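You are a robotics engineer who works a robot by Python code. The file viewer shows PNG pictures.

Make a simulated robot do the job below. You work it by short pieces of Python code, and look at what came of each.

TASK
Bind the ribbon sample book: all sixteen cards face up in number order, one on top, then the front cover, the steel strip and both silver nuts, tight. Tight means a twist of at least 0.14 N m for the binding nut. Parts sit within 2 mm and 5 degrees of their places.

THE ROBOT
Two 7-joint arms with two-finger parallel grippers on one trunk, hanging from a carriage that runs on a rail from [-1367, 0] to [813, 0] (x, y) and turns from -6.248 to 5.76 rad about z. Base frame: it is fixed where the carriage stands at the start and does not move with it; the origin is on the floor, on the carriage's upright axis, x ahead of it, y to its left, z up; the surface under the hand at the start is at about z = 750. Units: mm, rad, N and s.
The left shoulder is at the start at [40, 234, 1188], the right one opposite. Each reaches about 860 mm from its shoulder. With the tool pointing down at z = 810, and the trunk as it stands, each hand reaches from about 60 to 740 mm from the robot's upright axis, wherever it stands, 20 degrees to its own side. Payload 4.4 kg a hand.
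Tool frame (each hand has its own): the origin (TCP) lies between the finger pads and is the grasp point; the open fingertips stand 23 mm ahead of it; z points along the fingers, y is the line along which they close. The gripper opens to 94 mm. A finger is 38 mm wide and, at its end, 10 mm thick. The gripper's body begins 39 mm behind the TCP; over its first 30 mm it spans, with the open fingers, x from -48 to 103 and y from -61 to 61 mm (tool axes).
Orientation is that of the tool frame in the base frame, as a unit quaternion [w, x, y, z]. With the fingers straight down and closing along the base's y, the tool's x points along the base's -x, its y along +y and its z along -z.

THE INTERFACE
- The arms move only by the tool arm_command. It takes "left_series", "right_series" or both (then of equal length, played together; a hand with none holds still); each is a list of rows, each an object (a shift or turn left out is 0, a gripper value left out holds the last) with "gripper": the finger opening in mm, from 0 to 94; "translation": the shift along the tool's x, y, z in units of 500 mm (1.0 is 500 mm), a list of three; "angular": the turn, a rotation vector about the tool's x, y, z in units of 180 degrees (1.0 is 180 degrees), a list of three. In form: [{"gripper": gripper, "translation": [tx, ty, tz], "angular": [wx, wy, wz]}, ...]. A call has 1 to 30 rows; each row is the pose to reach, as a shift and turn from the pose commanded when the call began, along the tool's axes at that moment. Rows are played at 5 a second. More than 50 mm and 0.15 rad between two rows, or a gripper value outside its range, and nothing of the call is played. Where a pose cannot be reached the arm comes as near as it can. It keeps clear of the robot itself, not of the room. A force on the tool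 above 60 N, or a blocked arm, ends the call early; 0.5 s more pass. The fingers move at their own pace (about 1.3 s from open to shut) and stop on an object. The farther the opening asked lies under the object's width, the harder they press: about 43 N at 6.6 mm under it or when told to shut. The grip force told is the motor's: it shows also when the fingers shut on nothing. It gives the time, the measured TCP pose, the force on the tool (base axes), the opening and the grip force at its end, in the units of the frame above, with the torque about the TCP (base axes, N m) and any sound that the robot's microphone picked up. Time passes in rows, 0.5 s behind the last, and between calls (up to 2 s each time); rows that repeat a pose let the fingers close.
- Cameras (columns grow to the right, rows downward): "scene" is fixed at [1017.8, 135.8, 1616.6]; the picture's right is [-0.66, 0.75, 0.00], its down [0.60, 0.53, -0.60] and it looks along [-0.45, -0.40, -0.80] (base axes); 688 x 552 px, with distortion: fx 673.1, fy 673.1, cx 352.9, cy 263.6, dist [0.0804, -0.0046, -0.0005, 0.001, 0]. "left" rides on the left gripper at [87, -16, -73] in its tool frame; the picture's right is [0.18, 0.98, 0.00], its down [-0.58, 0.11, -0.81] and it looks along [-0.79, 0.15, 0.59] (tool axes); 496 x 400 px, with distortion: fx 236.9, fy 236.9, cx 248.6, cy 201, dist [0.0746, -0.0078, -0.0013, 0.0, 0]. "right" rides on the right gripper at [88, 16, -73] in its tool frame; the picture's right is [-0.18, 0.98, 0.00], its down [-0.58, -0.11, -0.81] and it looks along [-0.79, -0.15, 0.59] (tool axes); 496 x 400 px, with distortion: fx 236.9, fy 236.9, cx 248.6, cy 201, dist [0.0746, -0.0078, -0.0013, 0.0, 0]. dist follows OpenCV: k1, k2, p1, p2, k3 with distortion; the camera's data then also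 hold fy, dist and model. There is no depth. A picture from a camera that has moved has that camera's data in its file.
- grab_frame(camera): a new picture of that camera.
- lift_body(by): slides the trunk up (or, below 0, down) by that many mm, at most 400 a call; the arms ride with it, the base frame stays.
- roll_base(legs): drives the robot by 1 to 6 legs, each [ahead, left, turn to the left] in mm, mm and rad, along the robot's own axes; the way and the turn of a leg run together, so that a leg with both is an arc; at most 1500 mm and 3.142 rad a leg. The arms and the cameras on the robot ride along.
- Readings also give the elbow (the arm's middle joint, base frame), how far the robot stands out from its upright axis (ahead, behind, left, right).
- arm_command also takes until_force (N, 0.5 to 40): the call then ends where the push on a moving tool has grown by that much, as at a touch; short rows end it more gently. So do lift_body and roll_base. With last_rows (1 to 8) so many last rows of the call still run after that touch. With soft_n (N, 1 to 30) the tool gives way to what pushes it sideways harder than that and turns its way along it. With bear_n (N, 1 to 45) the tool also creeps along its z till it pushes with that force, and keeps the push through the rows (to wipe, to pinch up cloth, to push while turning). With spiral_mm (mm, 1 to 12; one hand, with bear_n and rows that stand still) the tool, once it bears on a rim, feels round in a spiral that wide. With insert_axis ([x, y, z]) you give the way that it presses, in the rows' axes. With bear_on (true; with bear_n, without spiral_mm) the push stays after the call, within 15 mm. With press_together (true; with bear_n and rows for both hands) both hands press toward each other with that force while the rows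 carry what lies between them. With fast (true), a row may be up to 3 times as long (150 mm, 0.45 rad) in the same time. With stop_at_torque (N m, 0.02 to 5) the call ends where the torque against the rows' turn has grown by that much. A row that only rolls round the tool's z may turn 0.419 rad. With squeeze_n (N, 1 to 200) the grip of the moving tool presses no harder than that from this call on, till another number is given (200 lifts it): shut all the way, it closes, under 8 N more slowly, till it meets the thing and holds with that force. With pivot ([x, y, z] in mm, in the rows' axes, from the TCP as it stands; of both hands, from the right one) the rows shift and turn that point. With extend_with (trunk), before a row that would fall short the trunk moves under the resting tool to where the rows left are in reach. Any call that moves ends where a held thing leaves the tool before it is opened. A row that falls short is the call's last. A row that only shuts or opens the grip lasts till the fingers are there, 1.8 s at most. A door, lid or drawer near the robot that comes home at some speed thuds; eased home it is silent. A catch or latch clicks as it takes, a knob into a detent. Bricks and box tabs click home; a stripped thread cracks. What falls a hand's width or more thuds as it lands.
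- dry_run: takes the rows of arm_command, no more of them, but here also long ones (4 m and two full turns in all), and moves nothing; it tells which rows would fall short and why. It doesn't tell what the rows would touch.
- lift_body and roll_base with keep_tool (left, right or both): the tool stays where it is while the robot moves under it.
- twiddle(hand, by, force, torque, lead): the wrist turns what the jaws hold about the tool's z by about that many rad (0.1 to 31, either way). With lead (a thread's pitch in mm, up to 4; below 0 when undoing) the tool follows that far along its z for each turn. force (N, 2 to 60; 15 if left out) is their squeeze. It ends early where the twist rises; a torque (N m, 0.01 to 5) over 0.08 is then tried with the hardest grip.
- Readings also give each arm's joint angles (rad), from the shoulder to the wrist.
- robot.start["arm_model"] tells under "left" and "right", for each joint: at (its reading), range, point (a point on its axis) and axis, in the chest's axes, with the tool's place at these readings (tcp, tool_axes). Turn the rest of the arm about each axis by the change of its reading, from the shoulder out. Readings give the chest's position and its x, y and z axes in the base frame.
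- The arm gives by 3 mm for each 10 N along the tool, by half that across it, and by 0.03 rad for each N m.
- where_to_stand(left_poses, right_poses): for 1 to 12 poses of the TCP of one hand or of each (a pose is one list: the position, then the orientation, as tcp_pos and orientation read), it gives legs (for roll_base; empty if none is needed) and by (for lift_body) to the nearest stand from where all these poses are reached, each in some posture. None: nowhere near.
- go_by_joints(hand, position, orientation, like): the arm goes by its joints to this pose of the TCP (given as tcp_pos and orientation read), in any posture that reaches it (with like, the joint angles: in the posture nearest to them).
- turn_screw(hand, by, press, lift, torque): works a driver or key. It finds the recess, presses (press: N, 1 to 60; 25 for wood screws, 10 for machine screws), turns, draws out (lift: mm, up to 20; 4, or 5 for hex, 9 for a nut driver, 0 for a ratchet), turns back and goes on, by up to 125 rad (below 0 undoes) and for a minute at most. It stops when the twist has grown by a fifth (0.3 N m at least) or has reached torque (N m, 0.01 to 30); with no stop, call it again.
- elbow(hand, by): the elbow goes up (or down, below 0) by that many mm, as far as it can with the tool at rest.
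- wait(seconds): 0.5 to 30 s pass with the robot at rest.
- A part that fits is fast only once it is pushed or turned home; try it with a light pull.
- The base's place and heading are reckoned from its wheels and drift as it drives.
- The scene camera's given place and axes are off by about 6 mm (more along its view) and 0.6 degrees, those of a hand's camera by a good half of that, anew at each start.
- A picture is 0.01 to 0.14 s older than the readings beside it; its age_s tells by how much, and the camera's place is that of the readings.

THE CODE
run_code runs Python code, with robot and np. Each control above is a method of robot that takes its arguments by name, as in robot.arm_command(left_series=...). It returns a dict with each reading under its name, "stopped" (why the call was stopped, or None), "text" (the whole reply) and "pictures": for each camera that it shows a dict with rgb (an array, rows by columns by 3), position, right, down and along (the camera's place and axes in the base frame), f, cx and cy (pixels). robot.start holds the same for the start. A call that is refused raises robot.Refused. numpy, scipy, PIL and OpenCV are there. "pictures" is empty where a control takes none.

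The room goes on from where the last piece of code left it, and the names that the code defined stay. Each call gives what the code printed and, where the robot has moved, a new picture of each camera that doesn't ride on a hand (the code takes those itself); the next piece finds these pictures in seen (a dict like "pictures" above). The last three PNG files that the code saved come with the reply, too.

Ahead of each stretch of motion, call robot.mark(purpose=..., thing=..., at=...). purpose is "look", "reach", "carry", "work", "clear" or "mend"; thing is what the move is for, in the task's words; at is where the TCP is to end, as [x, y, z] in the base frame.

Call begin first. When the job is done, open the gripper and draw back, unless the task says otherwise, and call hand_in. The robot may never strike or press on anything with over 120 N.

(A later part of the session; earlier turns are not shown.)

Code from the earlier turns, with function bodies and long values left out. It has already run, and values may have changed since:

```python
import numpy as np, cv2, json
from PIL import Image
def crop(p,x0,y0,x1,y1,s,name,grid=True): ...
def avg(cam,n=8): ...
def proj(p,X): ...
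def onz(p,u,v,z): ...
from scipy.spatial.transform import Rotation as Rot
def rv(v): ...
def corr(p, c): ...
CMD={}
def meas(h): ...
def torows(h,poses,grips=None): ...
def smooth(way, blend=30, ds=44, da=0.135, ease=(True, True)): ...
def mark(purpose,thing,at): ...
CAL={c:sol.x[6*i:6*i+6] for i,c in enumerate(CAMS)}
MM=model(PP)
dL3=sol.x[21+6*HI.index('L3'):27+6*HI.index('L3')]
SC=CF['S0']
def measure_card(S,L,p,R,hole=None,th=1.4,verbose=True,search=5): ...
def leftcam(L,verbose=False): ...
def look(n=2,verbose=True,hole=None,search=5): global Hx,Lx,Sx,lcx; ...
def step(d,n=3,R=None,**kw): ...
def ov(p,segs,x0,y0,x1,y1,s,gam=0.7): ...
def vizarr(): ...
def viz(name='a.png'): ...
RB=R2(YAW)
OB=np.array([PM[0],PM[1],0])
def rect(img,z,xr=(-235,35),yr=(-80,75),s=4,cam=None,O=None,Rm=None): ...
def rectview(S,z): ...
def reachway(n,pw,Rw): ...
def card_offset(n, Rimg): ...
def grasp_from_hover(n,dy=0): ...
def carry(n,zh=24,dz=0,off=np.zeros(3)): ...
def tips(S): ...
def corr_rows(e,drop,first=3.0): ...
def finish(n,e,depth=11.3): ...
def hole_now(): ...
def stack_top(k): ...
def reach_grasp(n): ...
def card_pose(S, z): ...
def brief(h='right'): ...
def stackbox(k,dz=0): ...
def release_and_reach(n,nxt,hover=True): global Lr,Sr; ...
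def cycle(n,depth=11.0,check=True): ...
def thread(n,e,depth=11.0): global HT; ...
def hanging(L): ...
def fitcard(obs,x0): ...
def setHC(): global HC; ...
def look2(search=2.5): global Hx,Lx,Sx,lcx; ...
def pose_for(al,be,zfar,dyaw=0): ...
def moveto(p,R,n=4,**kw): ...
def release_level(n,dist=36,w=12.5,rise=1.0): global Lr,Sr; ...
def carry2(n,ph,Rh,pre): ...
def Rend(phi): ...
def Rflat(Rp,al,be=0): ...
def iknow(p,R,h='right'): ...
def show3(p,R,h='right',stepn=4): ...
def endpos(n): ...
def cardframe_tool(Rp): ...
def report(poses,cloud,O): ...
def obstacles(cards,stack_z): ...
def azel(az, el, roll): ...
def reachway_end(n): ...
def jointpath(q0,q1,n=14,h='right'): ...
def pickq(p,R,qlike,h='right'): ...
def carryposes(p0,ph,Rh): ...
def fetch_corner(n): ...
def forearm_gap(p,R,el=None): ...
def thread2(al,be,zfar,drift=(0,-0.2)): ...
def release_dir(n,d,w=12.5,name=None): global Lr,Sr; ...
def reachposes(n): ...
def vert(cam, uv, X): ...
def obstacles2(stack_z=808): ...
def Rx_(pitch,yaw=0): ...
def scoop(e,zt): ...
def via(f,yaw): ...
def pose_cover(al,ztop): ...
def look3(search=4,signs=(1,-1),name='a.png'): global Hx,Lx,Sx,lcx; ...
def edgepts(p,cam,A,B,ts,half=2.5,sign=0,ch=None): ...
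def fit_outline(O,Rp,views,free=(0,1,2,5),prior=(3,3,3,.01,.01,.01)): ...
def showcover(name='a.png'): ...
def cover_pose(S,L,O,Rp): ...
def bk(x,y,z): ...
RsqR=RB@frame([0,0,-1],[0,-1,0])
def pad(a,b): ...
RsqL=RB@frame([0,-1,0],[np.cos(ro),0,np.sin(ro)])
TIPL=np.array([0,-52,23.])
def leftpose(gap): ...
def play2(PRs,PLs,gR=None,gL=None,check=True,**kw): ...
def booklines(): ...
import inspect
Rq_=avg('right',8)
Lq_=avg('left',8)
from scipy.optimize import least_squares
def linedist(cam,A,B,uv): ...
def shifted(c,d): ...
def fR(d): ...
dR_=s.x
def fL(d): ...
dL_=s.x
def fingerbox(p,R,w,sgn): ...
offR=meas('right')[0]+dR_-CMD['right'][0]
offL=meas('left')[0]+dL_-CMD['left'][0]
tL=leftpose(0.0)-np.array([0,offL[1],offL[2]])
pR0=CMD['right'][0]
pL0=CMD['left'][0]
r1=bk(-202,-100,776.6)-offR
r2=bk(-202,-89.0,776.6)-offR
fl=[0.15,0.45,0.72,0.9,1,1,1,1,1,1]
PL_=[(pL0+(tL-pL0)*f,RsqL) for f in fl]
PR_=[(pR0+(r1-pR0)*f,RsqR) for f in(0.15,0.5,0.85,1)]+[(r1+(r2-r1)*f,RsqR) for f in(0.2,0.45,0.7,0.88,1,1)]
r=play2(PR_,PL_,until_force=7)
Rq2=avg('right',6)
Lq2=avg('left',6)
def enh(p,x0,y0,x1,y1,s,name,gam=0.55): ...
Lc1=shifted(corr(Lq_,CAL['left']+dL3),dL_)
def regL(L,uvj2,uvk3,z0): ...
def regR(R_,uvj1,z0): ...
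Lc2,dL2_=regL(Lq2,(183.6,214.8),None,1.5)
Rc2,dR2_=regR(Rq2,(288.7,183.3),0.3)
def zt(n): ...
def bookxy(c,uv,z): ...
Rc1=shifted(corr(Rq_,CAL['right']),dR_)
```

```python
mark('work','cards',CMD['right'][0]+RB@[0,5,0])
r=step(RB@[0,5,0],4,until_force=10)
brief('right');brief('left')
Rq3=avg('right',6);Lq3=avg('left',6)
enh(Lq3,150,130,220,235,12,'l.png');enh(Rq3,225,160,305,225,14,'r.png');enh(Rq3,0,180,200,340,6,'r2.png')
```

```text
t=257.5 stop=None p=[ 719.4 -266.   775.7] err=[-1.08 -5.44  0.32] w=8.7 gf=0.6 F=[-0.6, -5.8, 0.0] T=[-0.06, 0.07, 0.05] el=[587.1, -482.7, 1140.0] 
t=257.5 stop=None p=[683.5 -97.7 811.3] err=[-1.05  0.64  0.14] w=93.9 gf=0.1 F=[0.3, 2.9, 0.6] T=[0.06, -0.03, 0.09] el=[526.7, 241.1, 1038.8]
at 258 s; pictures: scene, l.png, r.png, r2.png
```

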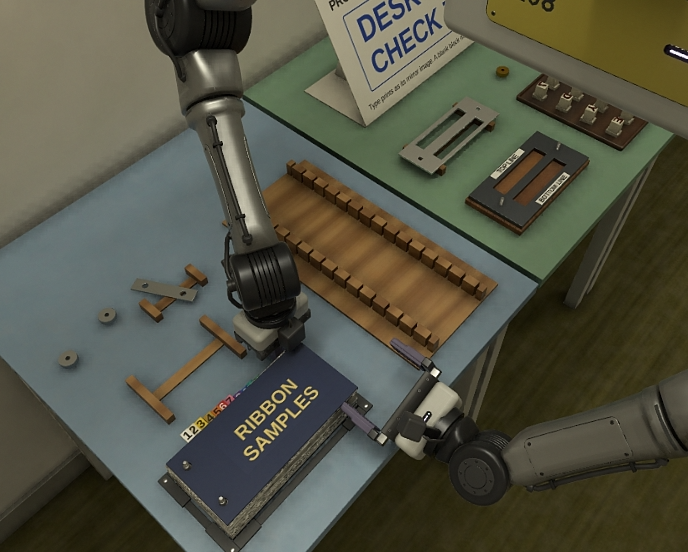

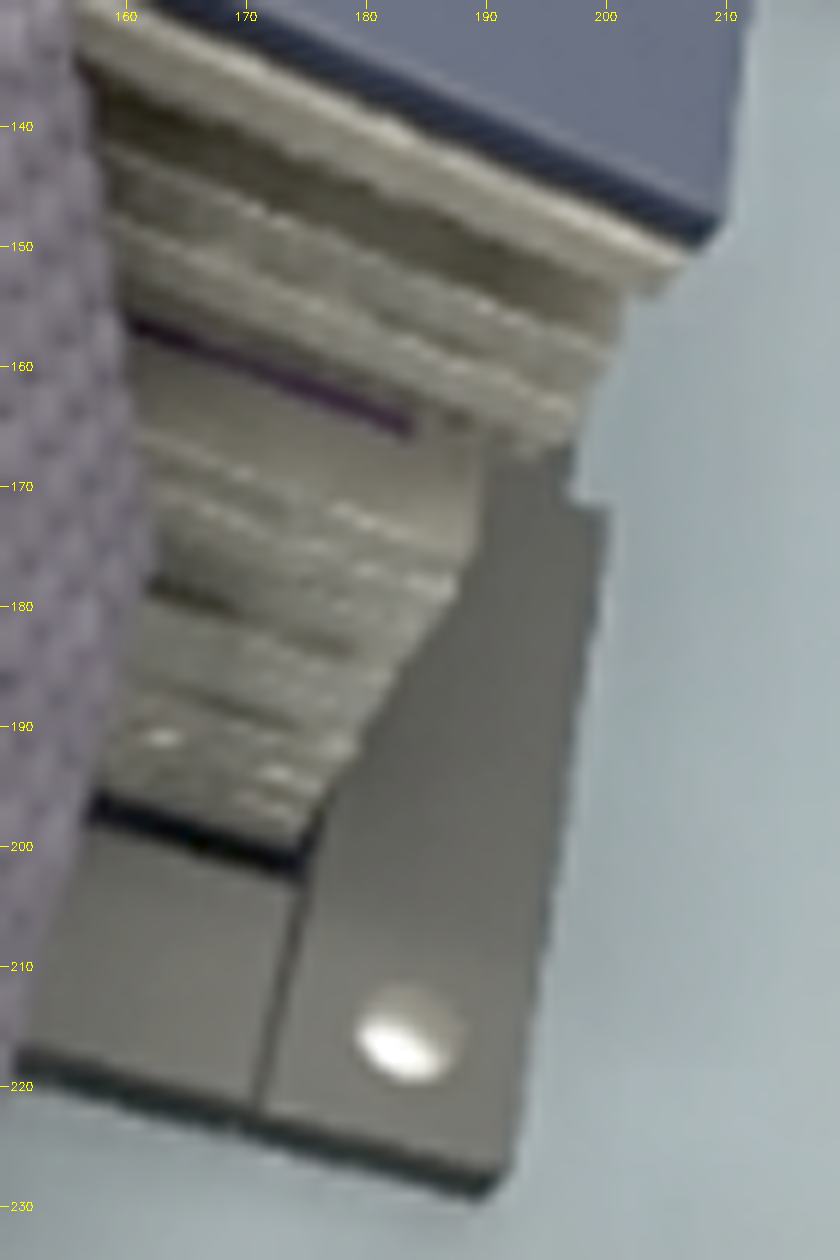

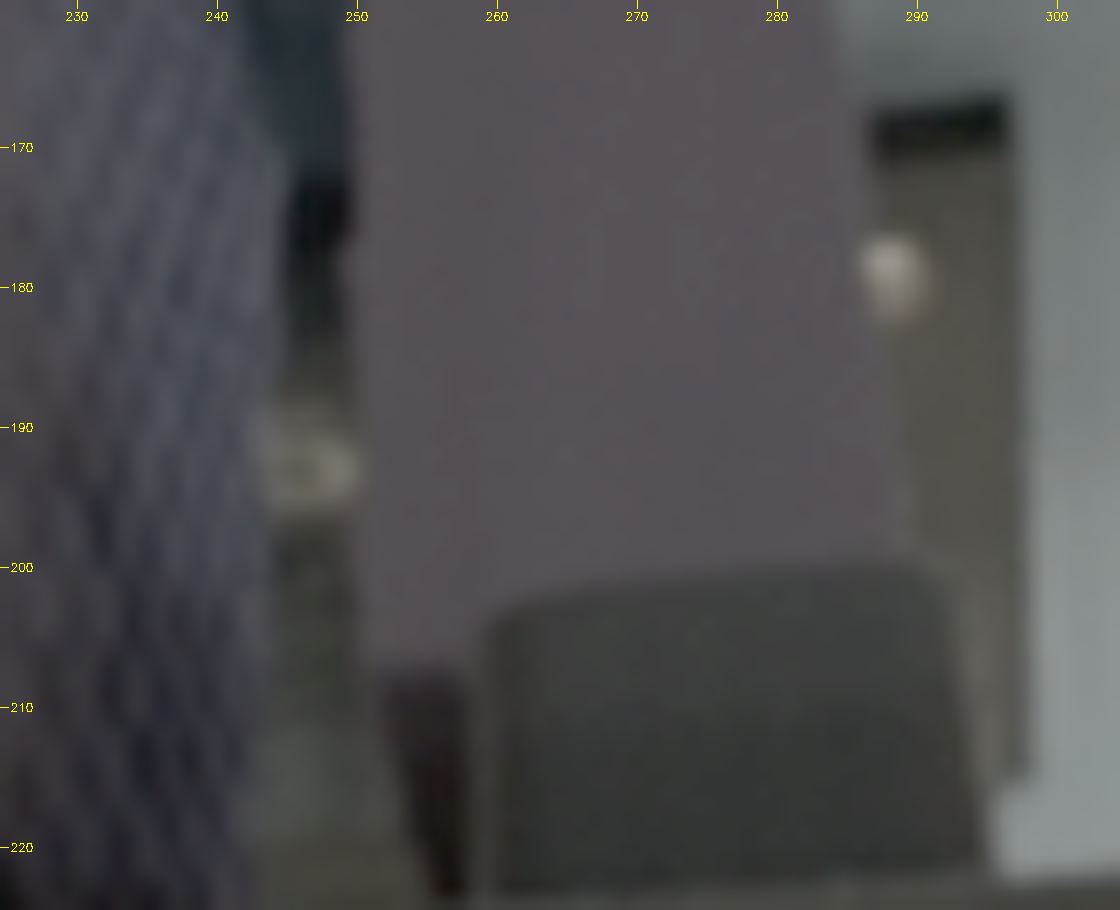

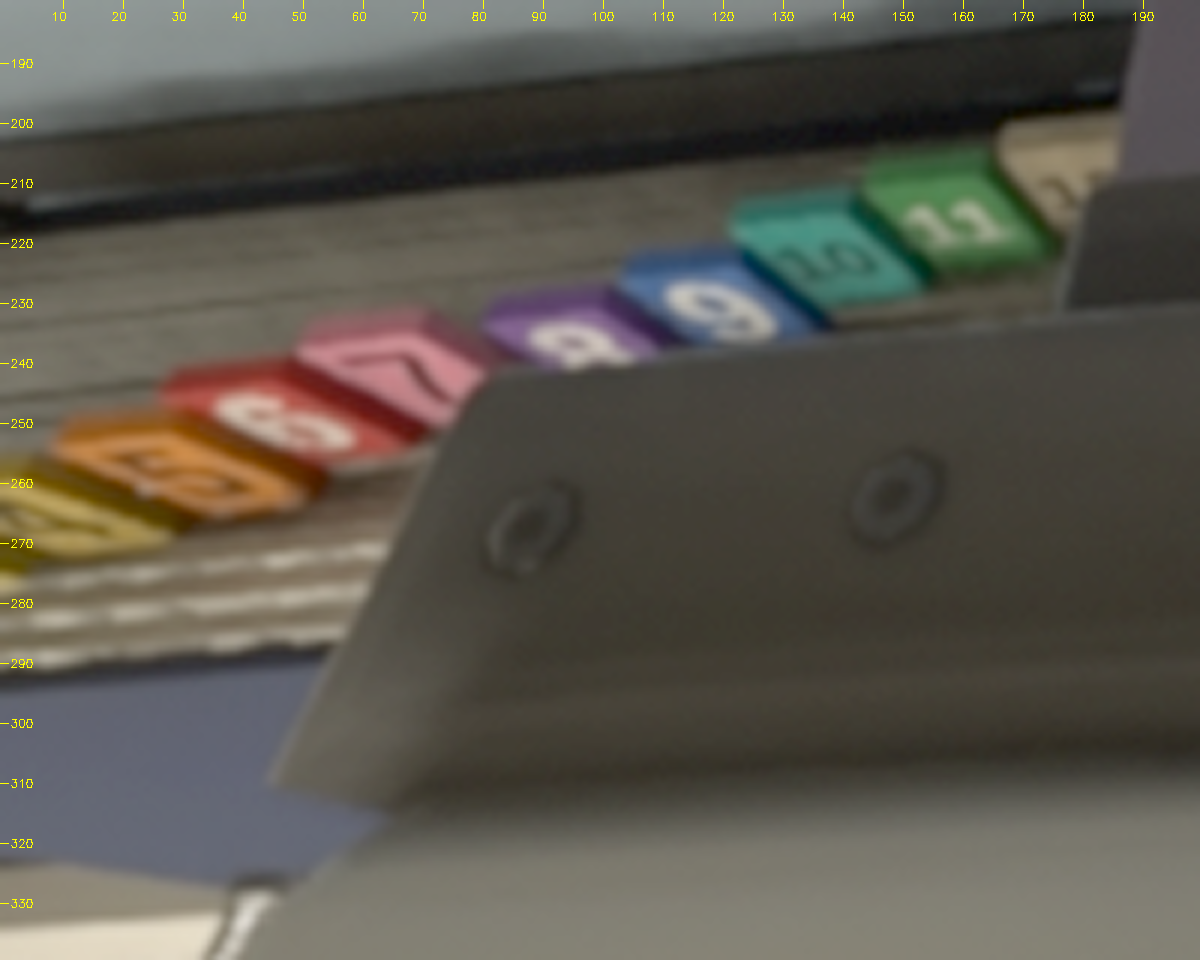

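```python
Lc3,dL3_=regL(Lq3,(183.6,215.6),None,1.5);Rc3,dR3_=regR(Rq3,(288.2,179.2),0.3)
print(dL3_,dR3_)
print('right true',RB.T@(meas('right')[0]+dR3_-OB),' left tip',RB.T@(meas('left')[0]+dL3_+meas('left')[1]@TIPL-OB))
for nm,uv,z in[('cover',(209.8,147.4),809.7),('c8',(189.3,174.5),zt(8)),('c9',(187.7,178),zt(9)),('c14',(179.2,191.7),zt(14)),('16 bottom',(174.7,200.2),755.9)]:
    print(nm,bookxy(Lc3,uv,z))
for n,uv in[(12,(176,202.7)),(11,(153,210)),(10,(131,216.5)),(9,(113,225.5)),(8,(90,232)),(7,(60,237)),(6,(37,244.7)),(5,(19,253.3))]:
    print(n,bookxy(Rc3,uv,zt(n)))
sg=[[bk(-215,55,zt(n)),bk(-180,55,zt(n))] for n in range(0,17)]+[[bk(-215,55,755.9),bk(-215,55,809.7)]]
Image.fromarray(ov(Lc3,sg,150,125,220,215,14,0.55)).save('l.png')
sg=[[bk(-215,-55,zt(n)),bk(-60,-55,zt(n))] for n in range(0,18)]
Image.fromarray(ov(Rc3,sg,0,180,200,340,7,0.55)).save('r.png')
```

```text
[2.76 0.22 1.5 ] [2.58 1.59 0.3 ]
right true [-201.75  -89.38  776.  ]  left tip [-190.17   54.53  793.37]
cover [-215.53   53.79]
c8 [-214.08   53.72]
c9 [-214.33   53.91]
c14 [-214.61   53.43]
16 bottom [-214.97   54.07]
12 [-158.38  -72.52]
11 [-145.17  -72.14]
10 [-133.12  -72.44]
9 [-121.8   -69.94]
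8 [-109.68  -70.46]
7 [-95.92 -73.32]
6 [-83.89 -72.86]
5 [-73.51 -71.  ]
at 258 s; pictures: l.png, r.png
```

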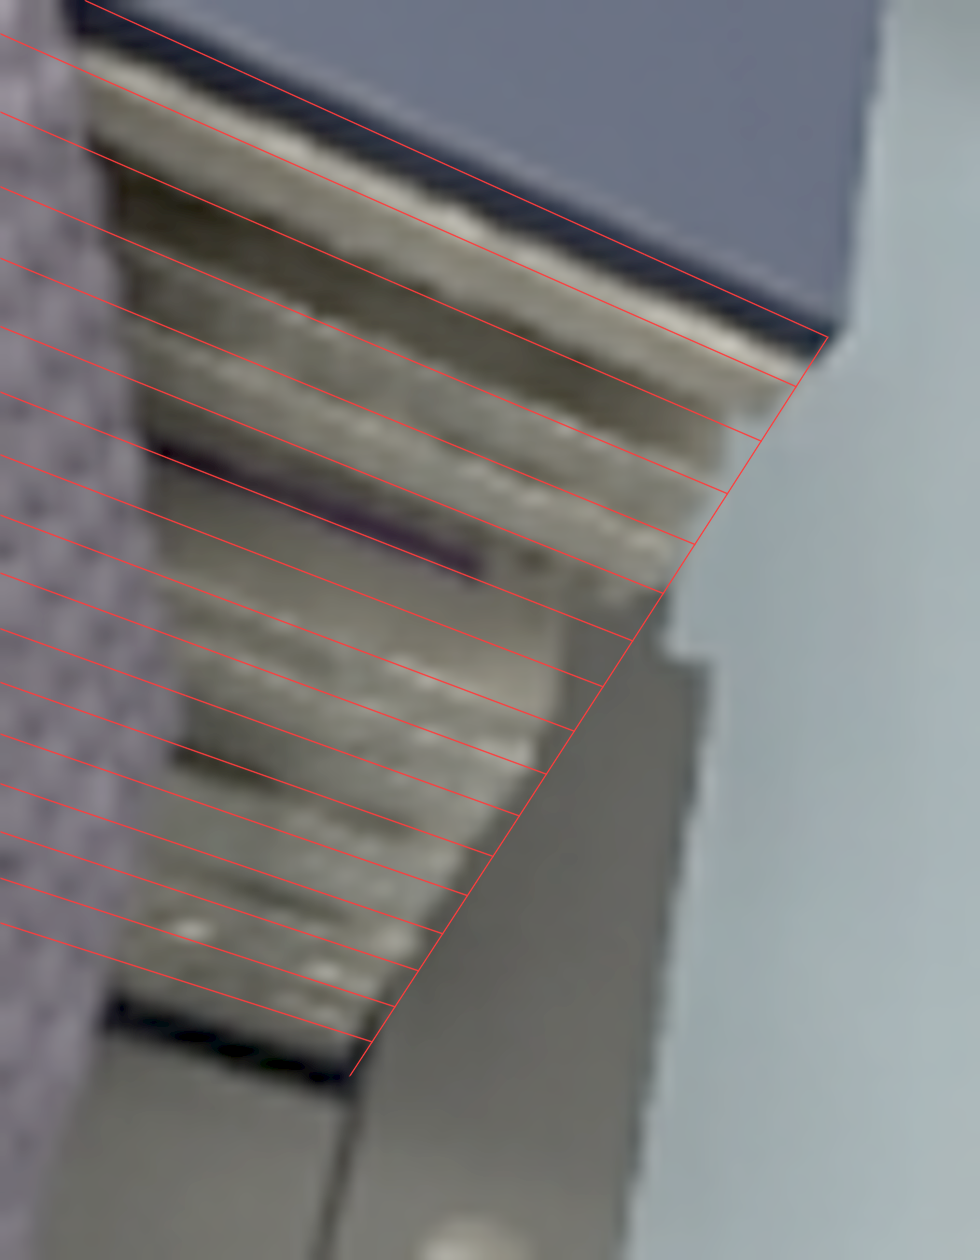

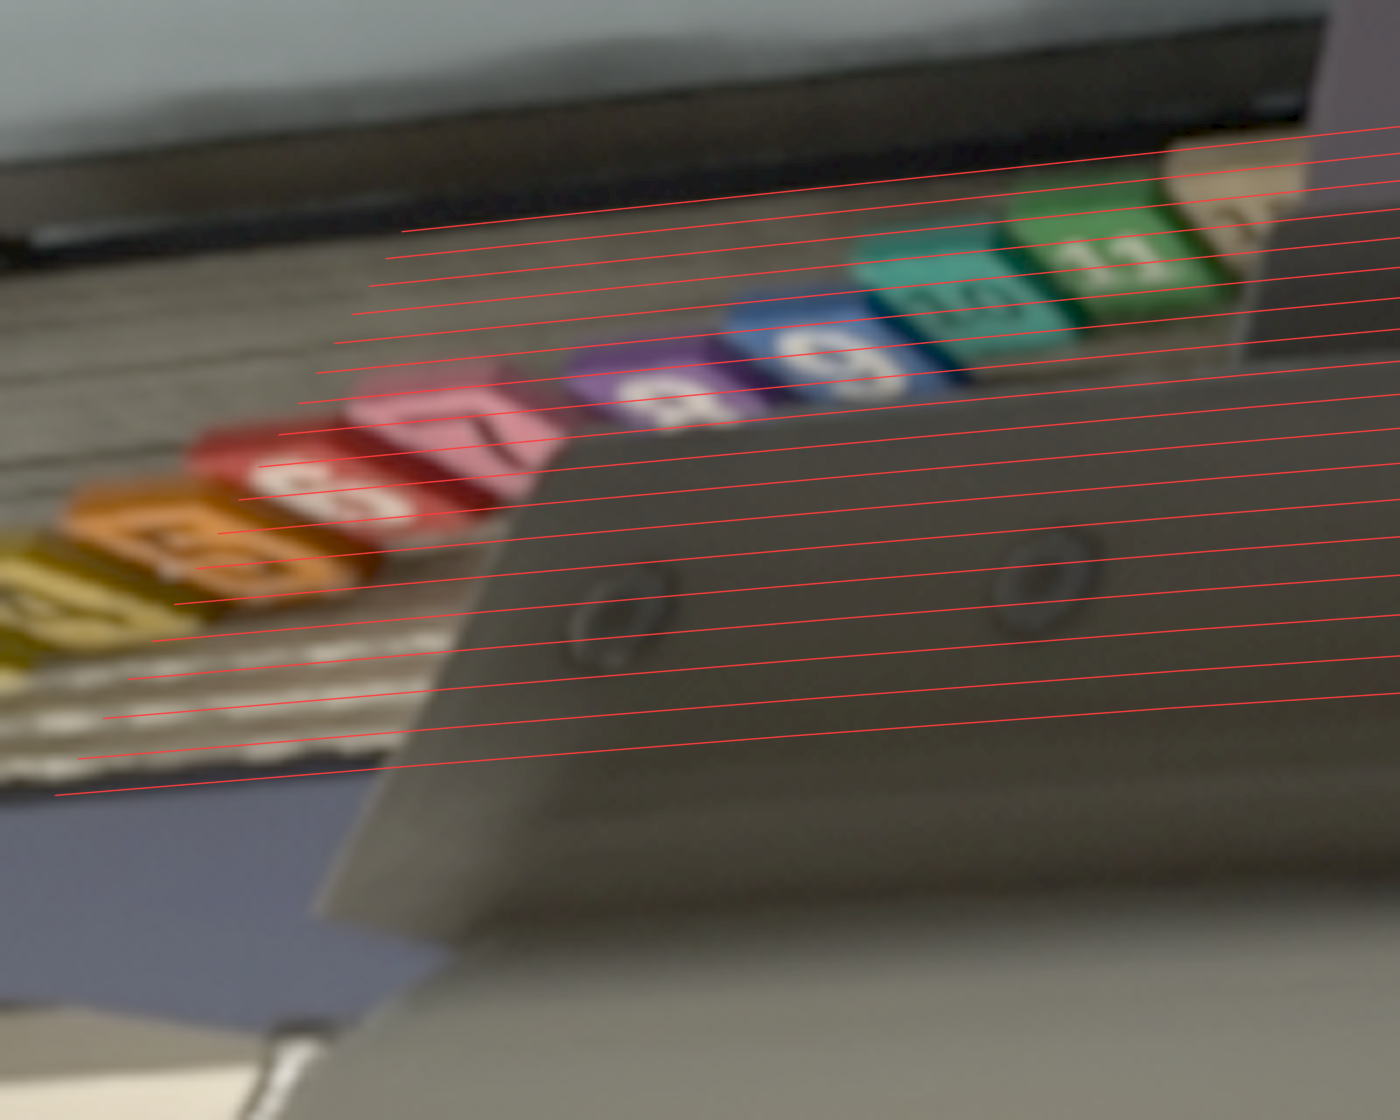

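```python
p0=CMD['right'][0];b0=RB.T@(p0-OB);print(b0)
z0=b0[2]
wy=[(-89,0),(-92.5,1),(-93,8),(-91.5,14),(-87,15),(-82,15),(-77.5,15),(-73.5,15),(-70.5,15),(-68.8,15),(-68.5,15)]
PR_=[(bk(b0[0],y,z0+dz),RsqR) for y,dz in wy]
pl=CMD['left'][0]
PL_=[(pl+RB@[0,-1.0*f,0],RsqL) for f in[0,0,0,0,0,0,0.3,0.6,0.9,1,1]]
mark('work','cards',PR_[-1][0])
r=play2(PR_,PL_,until_force=16)
brief('right');brief('left')
Rq4=avg('right',6);Lq4=avg('left',6)
enh(Lq4,150,130,220,235,12,'l.png');enh(Rq4,225,110,325,205,12,'r.png');enh(Rq4,0,130,220,340,6,'r2.png')
```

```text
[-203.27  -85.55  775.38]
t=260.2 stop=None p=[ 718.9 -249.6  791.9] err=[-1.69 -6.09  1.52] w=8.7 gf=0.4 F=[-2.5, -8.3, 0.9] T=[0.01, 0.01, 0.06] el=[588.4, -485.0, 1138.7] 
t=260.2 stop=None p=[684.  -96.6 811.4] err=[-0.54  2.74  0.24] w=93.9 gf=0.2 F=[0.1, 7.0, 0.8] T=[0.05, -0.04, 0.29] el=[529.9, 245.6, 1039.0]
at 260 s; pictures: scene, l.png, r.png, r2.png
```

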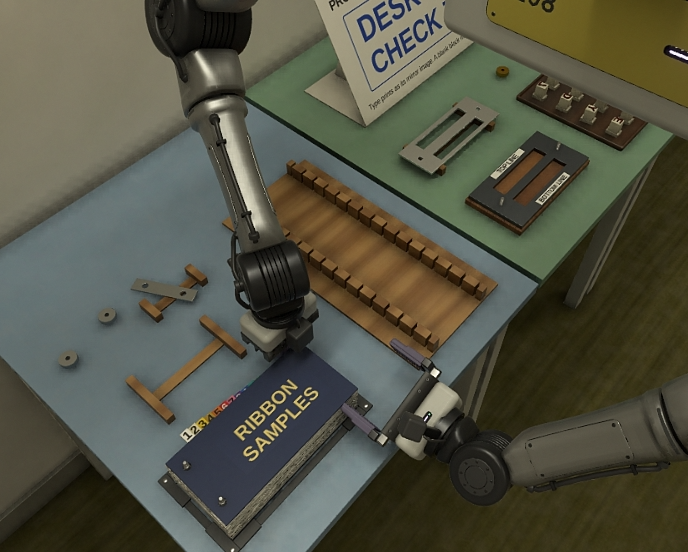

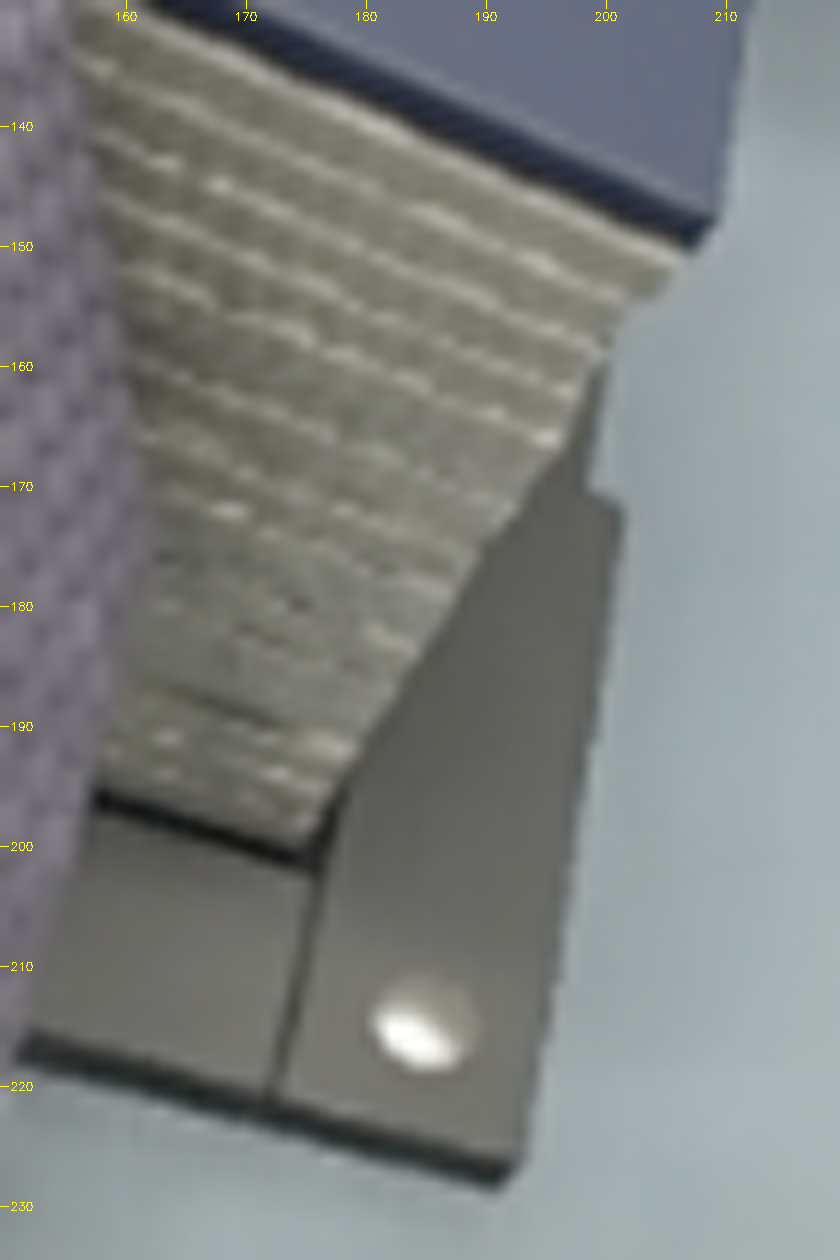

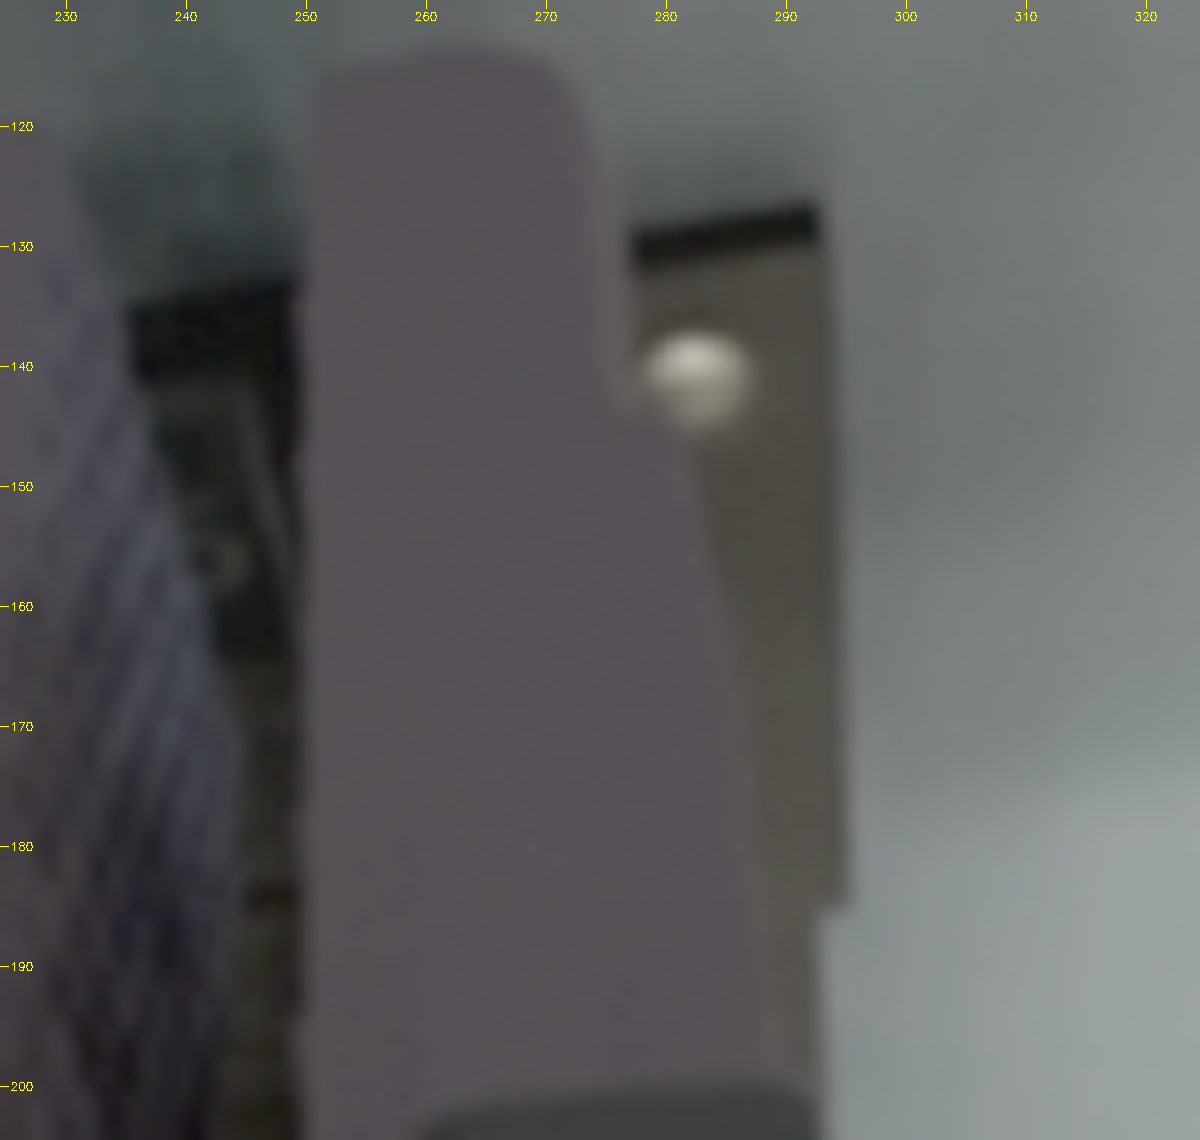

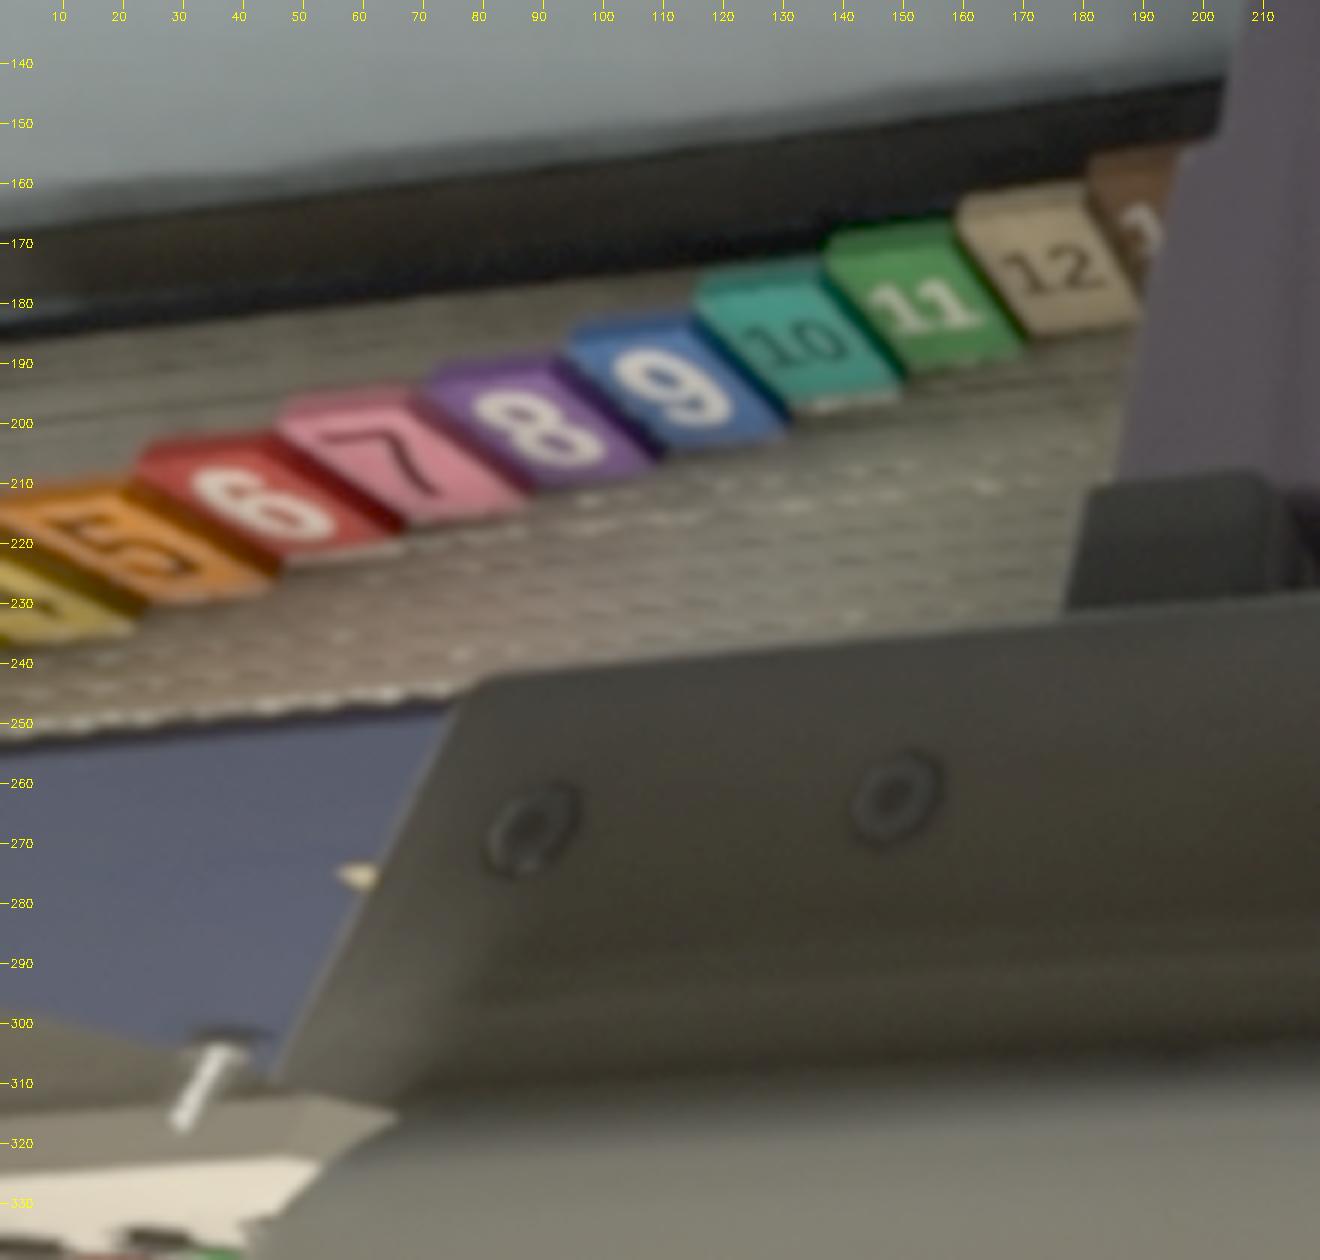

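```python
Lc4,dL4_=regL(Lq4,(184.8,214.7),None,1.5);Rc4,dR4_=regR(Rq4,(282.7,141.2),0.0)
print(dL4_,dR4_)
print('right true',RB.T@(meas('right')[0]+dR4_-OB),' left tip',RB.T@(meas('left')[0]+dL4_+meas('left')[1]@TIPL-OB))
for nm,uv,z in[('cover',(209.3,147.7),809.7),('c5',(196.2,165.7),zt(5)),('c9',(187.3,178.3),zt(9)),('c14',(179.5,191.3),zt(14)),('16 bottom',(175.3,200),755.9)]:
    print(nm,bookxy(Lc4,uv,z))
for n,uv in[(12,(169,164.5)),(11,(147,170.8)),(10,(126,177.8)),(9,(104,186.3)),(8,(82,193.3)),(7,(57,199)),(6,(34,206.3)),(5,(10,214.3))]:
    print(n,bookxy(Rc4,uv,zt(n)))
S4=avg('scene',12);S=dict(SC,rgb=S4['rgb'])
Image.fromarray(rectview(S,809.7)).save('s1.png')
enh(S4,120,255,220,330,12,'s2.png',0.8)
enh(S4,150,400,280,552,8,'s3.png',0.7)
```

```text
[2.88 1.61 1.5 ] [ 2.22  1.34 -0.  ]
right true [-202.71  -73.24  791.9 ]  left tip [-189.44   57.25  793.5 ]
cover [-214.58   55.45]
c5 [-213.84   55.52]
c9 [-213.46   55.36]
c14 [-214.05   54.13]
16 bottom [-214.63   54.81]
12 [-158.78  -71.08]
11 [-146.76  -71.34]
10 [-135.17  -71.  ]
9 [-122.39  -69.57]
8 [-110.58  -69.3 ]
7 [-98.48 -70.36]
6 [-86.66 -70.03]
5 [-74.04 -69.25]
at 260 s; pictures: s1.png, s2.png, s3.png
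```

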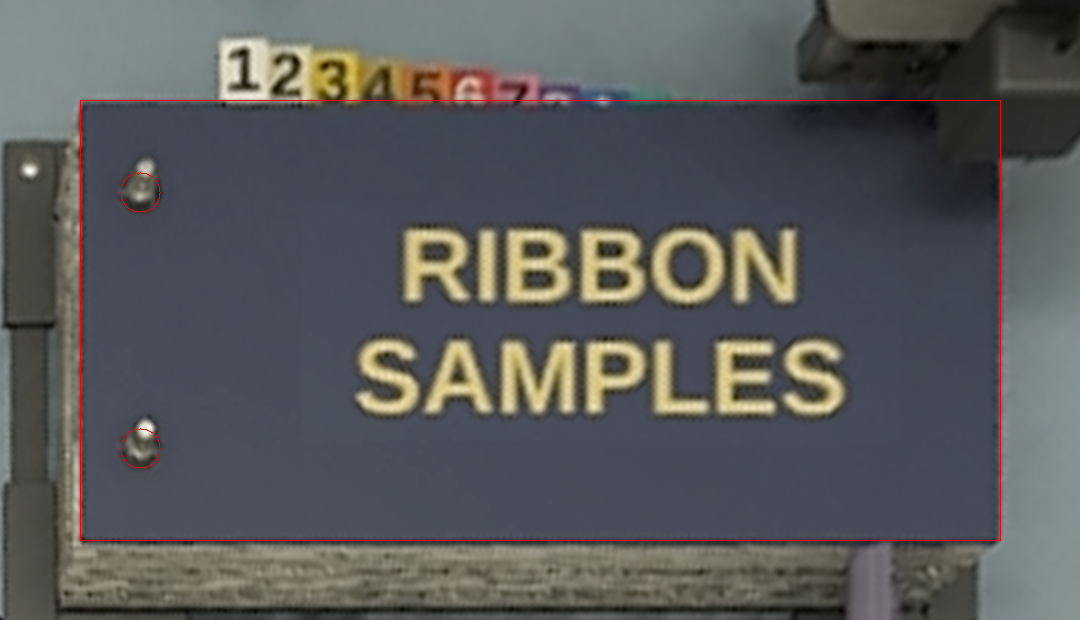

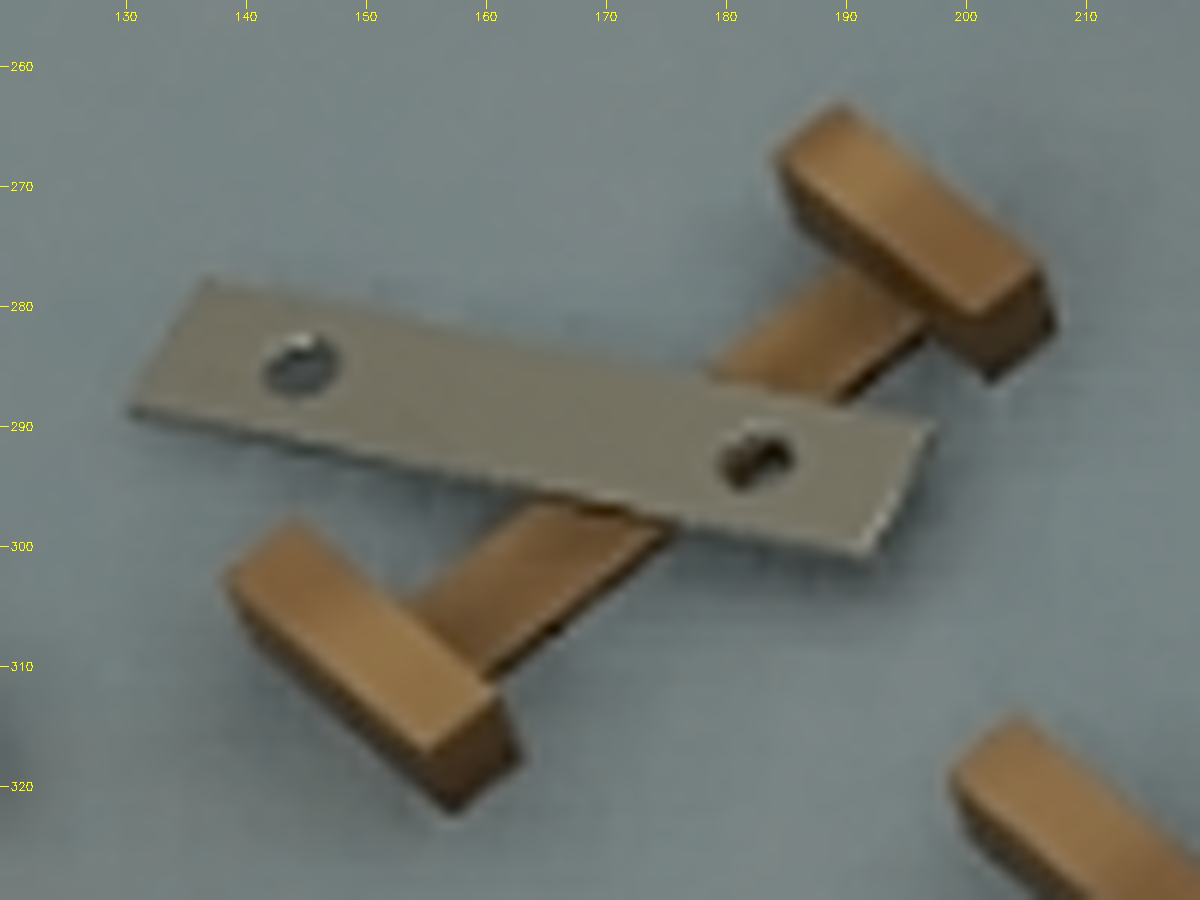

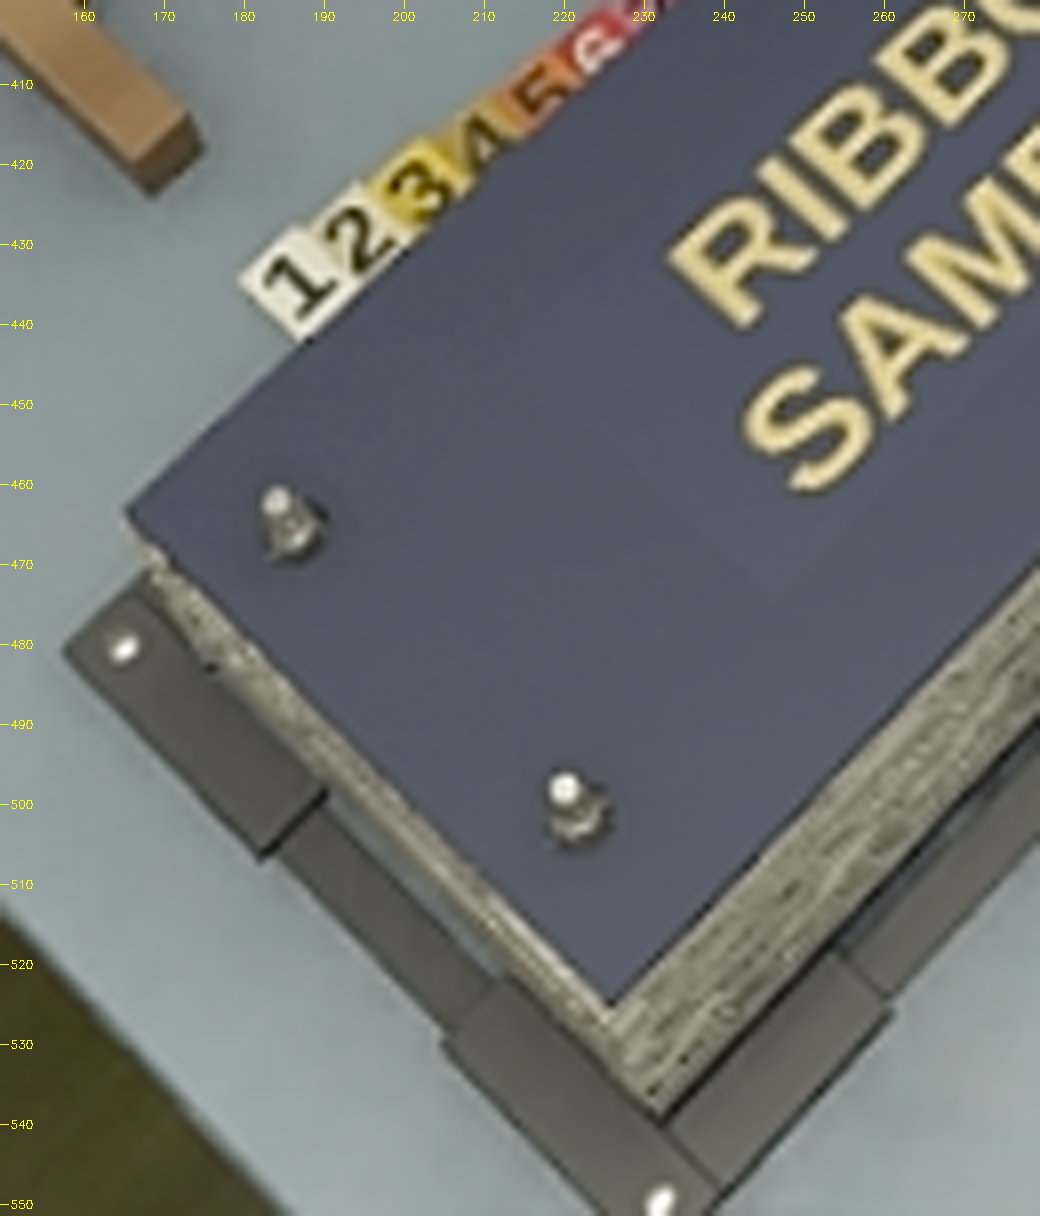

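```python
g=globals();cands=[]
T0=np.array([[760,-470,755.]])
for k,v in list(g.items()):
    if isinstance(v,dict) and 'rgb' in v and 'position' in v and hasattr(v['rgb'],'shape') and v['rgb'].shape[1]==496:
        try:
            d=T0[0]-np.array(v['position'])
            if d@np.array(v['along'])>0.4*np.linalg.norm(d):
                uv=proj(v,T0)[0]
                if 0<uv[0]<496 and 0<uv[1]<300: cands.append((k,np.round(v['position']),np.round(uv),round(np.linalg.norm(d))))
        except Exception as e: pass
for c in cands: print(c)
enh(robot.start['pictures']['scene'],120,255,220,330,8,'s0.png',0.8)
S=dict(SC,rgb=S4['rgb'])
pts={'A':(130.0,288.6),'B':(136.5,277.5),'C':(197.5,289.8),'D':(192.0,300.6),'h1':(144.6,285),'h2':(182.5,292.8)}
for z in(753,757):
    print(z,{k:np.round(onz(S,*uv,z)[:2],1).tolist() for k,uv in pts.items()})
for nm,uv,z in[('blkL bottom',(157.3,322.3),751),('blkL bottom2',(163,318),751),('blkR bottom',(202,286.3),751),('blkR b2',(207.5,282),751)]:print(nm,onz(S,*uv,z))
for z in(763,766):
  for nm,uv in[('L1',(155.2,317)),('L2',(161,312)),('L3',(144,297.3)),('L4',(138,302.3)),('R1',(200,280.7)),('R2',(206,276.3)),('R3',(189.3,263)),('R4',(184,267.3))]:print(nm,onz(S,*uv,z))
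```

```text
('R0', array([ 383., -374., 1065.]), array([237., 191.]), 497)
('R1', array([ 369., -141., 1007.]), array([130., 229.]), 570)
('R2_', array([ 375., -142., 1006.]), array([126., 228.]), 565)
('L3', array([1004.,   46.,  857.]), array([238., 103.]), 579)
('R3', array([ 374., -142., 1006.]), array([127., 228.]), 565)
('R4', array([ 372., -138.,  941.]), array([117., 259.]), 543)
('R5', array([ 373., -138.,  941.]), array([116., 259.]), 543)
('L6', array([1005.,   45.,  859.]), array([239., 104.]), 580)
('lc', array([1007.,   42.,  856.]), array([237., 106.]), 578)
('Lx', array([1005.,   45.,  859.]), array([239., 104.]), 580)
('lcx', array([1008.,   42.,  855.]), array([237., 106.]), 578)
('La', array([1005.,   45.,  859.]), array([239., 104.]), 580)
('Lb', array([1005.,   45.,  859.]), array([239., 104.]), 580)
('Lr', array([1005.,   45.,  859.]), array([239., 104.]), 580)
('Lz', array([1005.,   45.,  859.]), array([239., 104.]), 580)
('lcz', array([1008.,   42.,  855.]), array([237., 106.]), 578)
('c3', array([1007.,   43.,  855.]), array([237., 105.]), 578)
('L9', array([1005.,   45.,  859.]), array([239., 104.]), 580)
753 {'A': [790.7, -515.6], 'B': [770.9, -525.2], 'C': [724.2, -435.6], 'D': [743.1, -426.5], 'h1': [771.7, -504.3], 'h2': [743.1, -448.7]}
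757 {'A': [791.8, -512.6], 'B': [772.0, -522.1], 'C': [725.6, -432.9], 'D': [744.4, -423.9], 'h1': [772.9, -501.2], 'h2': [744.4, -445.9]}
blkL bottom [ 802.11 -436.73  751.  ]
blkL bottom2 [ 791.69 -436.34  751.  ]
blkR bottom [ 714.55 -436.8   751.  ]
blkR b2 [ 703.42 -436.61  751.  ]
L1 [ 801.26 -438.33  763.  ]
L2 [ 790.01 -438.87  763.  ]
L3 [ 789.69 -479.11  763.  ]
L4 [ 801.3  -478.56  763.  ]
R1 [ 713.76 -439.14  763.  ]
R2 [ 702.05 -438.57  763.  ]
R3 [ 701.87 -478.06  763.  ]
R4 [ 712.9  -477.76  763.  ]
L1 [ 802.03 -436.28  766.  ]
L2 [ 790.83 -436.81  766.  ]
L3 [ 790.51 -476.91  766.  ]
L4 [ 802.08 -476.37  766.  ]
R1 [ 714.84 -437.08  766.  ]
R2 [ 703.17 -436.51  766.  ]
R3 [ 703.   -475.87  766.  ]
R4 [ 713.99 -475.57  766.  ]
at 260 s; pictures: s0.png
```

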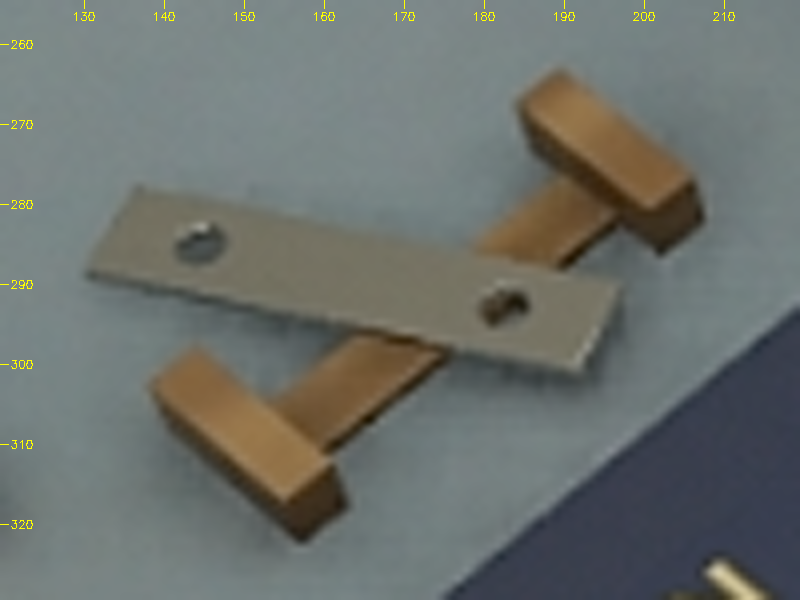

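```python
def stripR(az,a):
    u=np.array([np.cos(az),np.sin(az),0]);Z=np.array([0,0,1.])
    z=u*np.sin(a)-Z*np.cos(a);x=-(u*np.cos(a)+Z*np.sin(a));return np.c_[x,np.cross(z,x),z]
azS=np.arctan2(-445.9+503.5,744.4-772.0);print(np.degrees(azS))
uS=np.array([np.cos(azS),np.sin(azS),0]);cS=np.array([758.2,-474.7,756.])
RS=stripR(azS,np.radians(3.3))
hov=cS-21*uS;hov[2]=751+23+26;hov+=[-1.3,-1.5,0]
p0=CMD['right'][0];pl=CMD['left'][0];Y=RB@[0,1,0]
pre=[(p0-Y*d,RsqR) for d in(1.8,4.8,10)];preL=[(pl+Y*d,RsqL) for d in(1.5,4,9)]
PR_,idx=smooth([pre[-1],(p0-Y*28+[0,0,14],RsqR),(np.array([742,-380,835.]),RsqR@rv(0.55*Rot.from_matrix(RsqR.T@RS).as_rotvec())),(hov+[0,0,22],RS),(hov,RS)],25,44,0.135)
PL_,_=smooth([preL[-1],(pl+Y*40,RsqL),(pl+Y*120+[0,0,55],RsqL)],25,22,0.135)
PR_=pre+PR_;PL_=preL+PL_;n=max(len(PR_),len(PL_));PR_+= [PR_[-1]]*(n-len(PR_));PL_+=[PL_[-1]]*(n-len(PL_))
for p,R in PR_:print(np.round(p))
print(len(PR_))
gR=[8.8]*5+[30]*(n-5)
d=robot.dry_run(right_series=torows('right',PR_,gR),left_series=torows('left',PL_,None));print(d['text'][:300])
```

```text
115.60218755144177
[ 721. -245.  790.]
[ 721. -248.  790.]
[ 721. -254.  790.]
[ 721. -265.  799.]
[ 724. -292.  810.]
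[ 733. -333.  822.]
[ 741. -374.  832.]
[ 750. -417.  831.]
[ 758. -457.  826.]
[ 764. -484.  820.]
[ 766. -495.  807.]
[ 766. -495.  800.]
12
every row is in reach
at 260 s; pictures: scene
```

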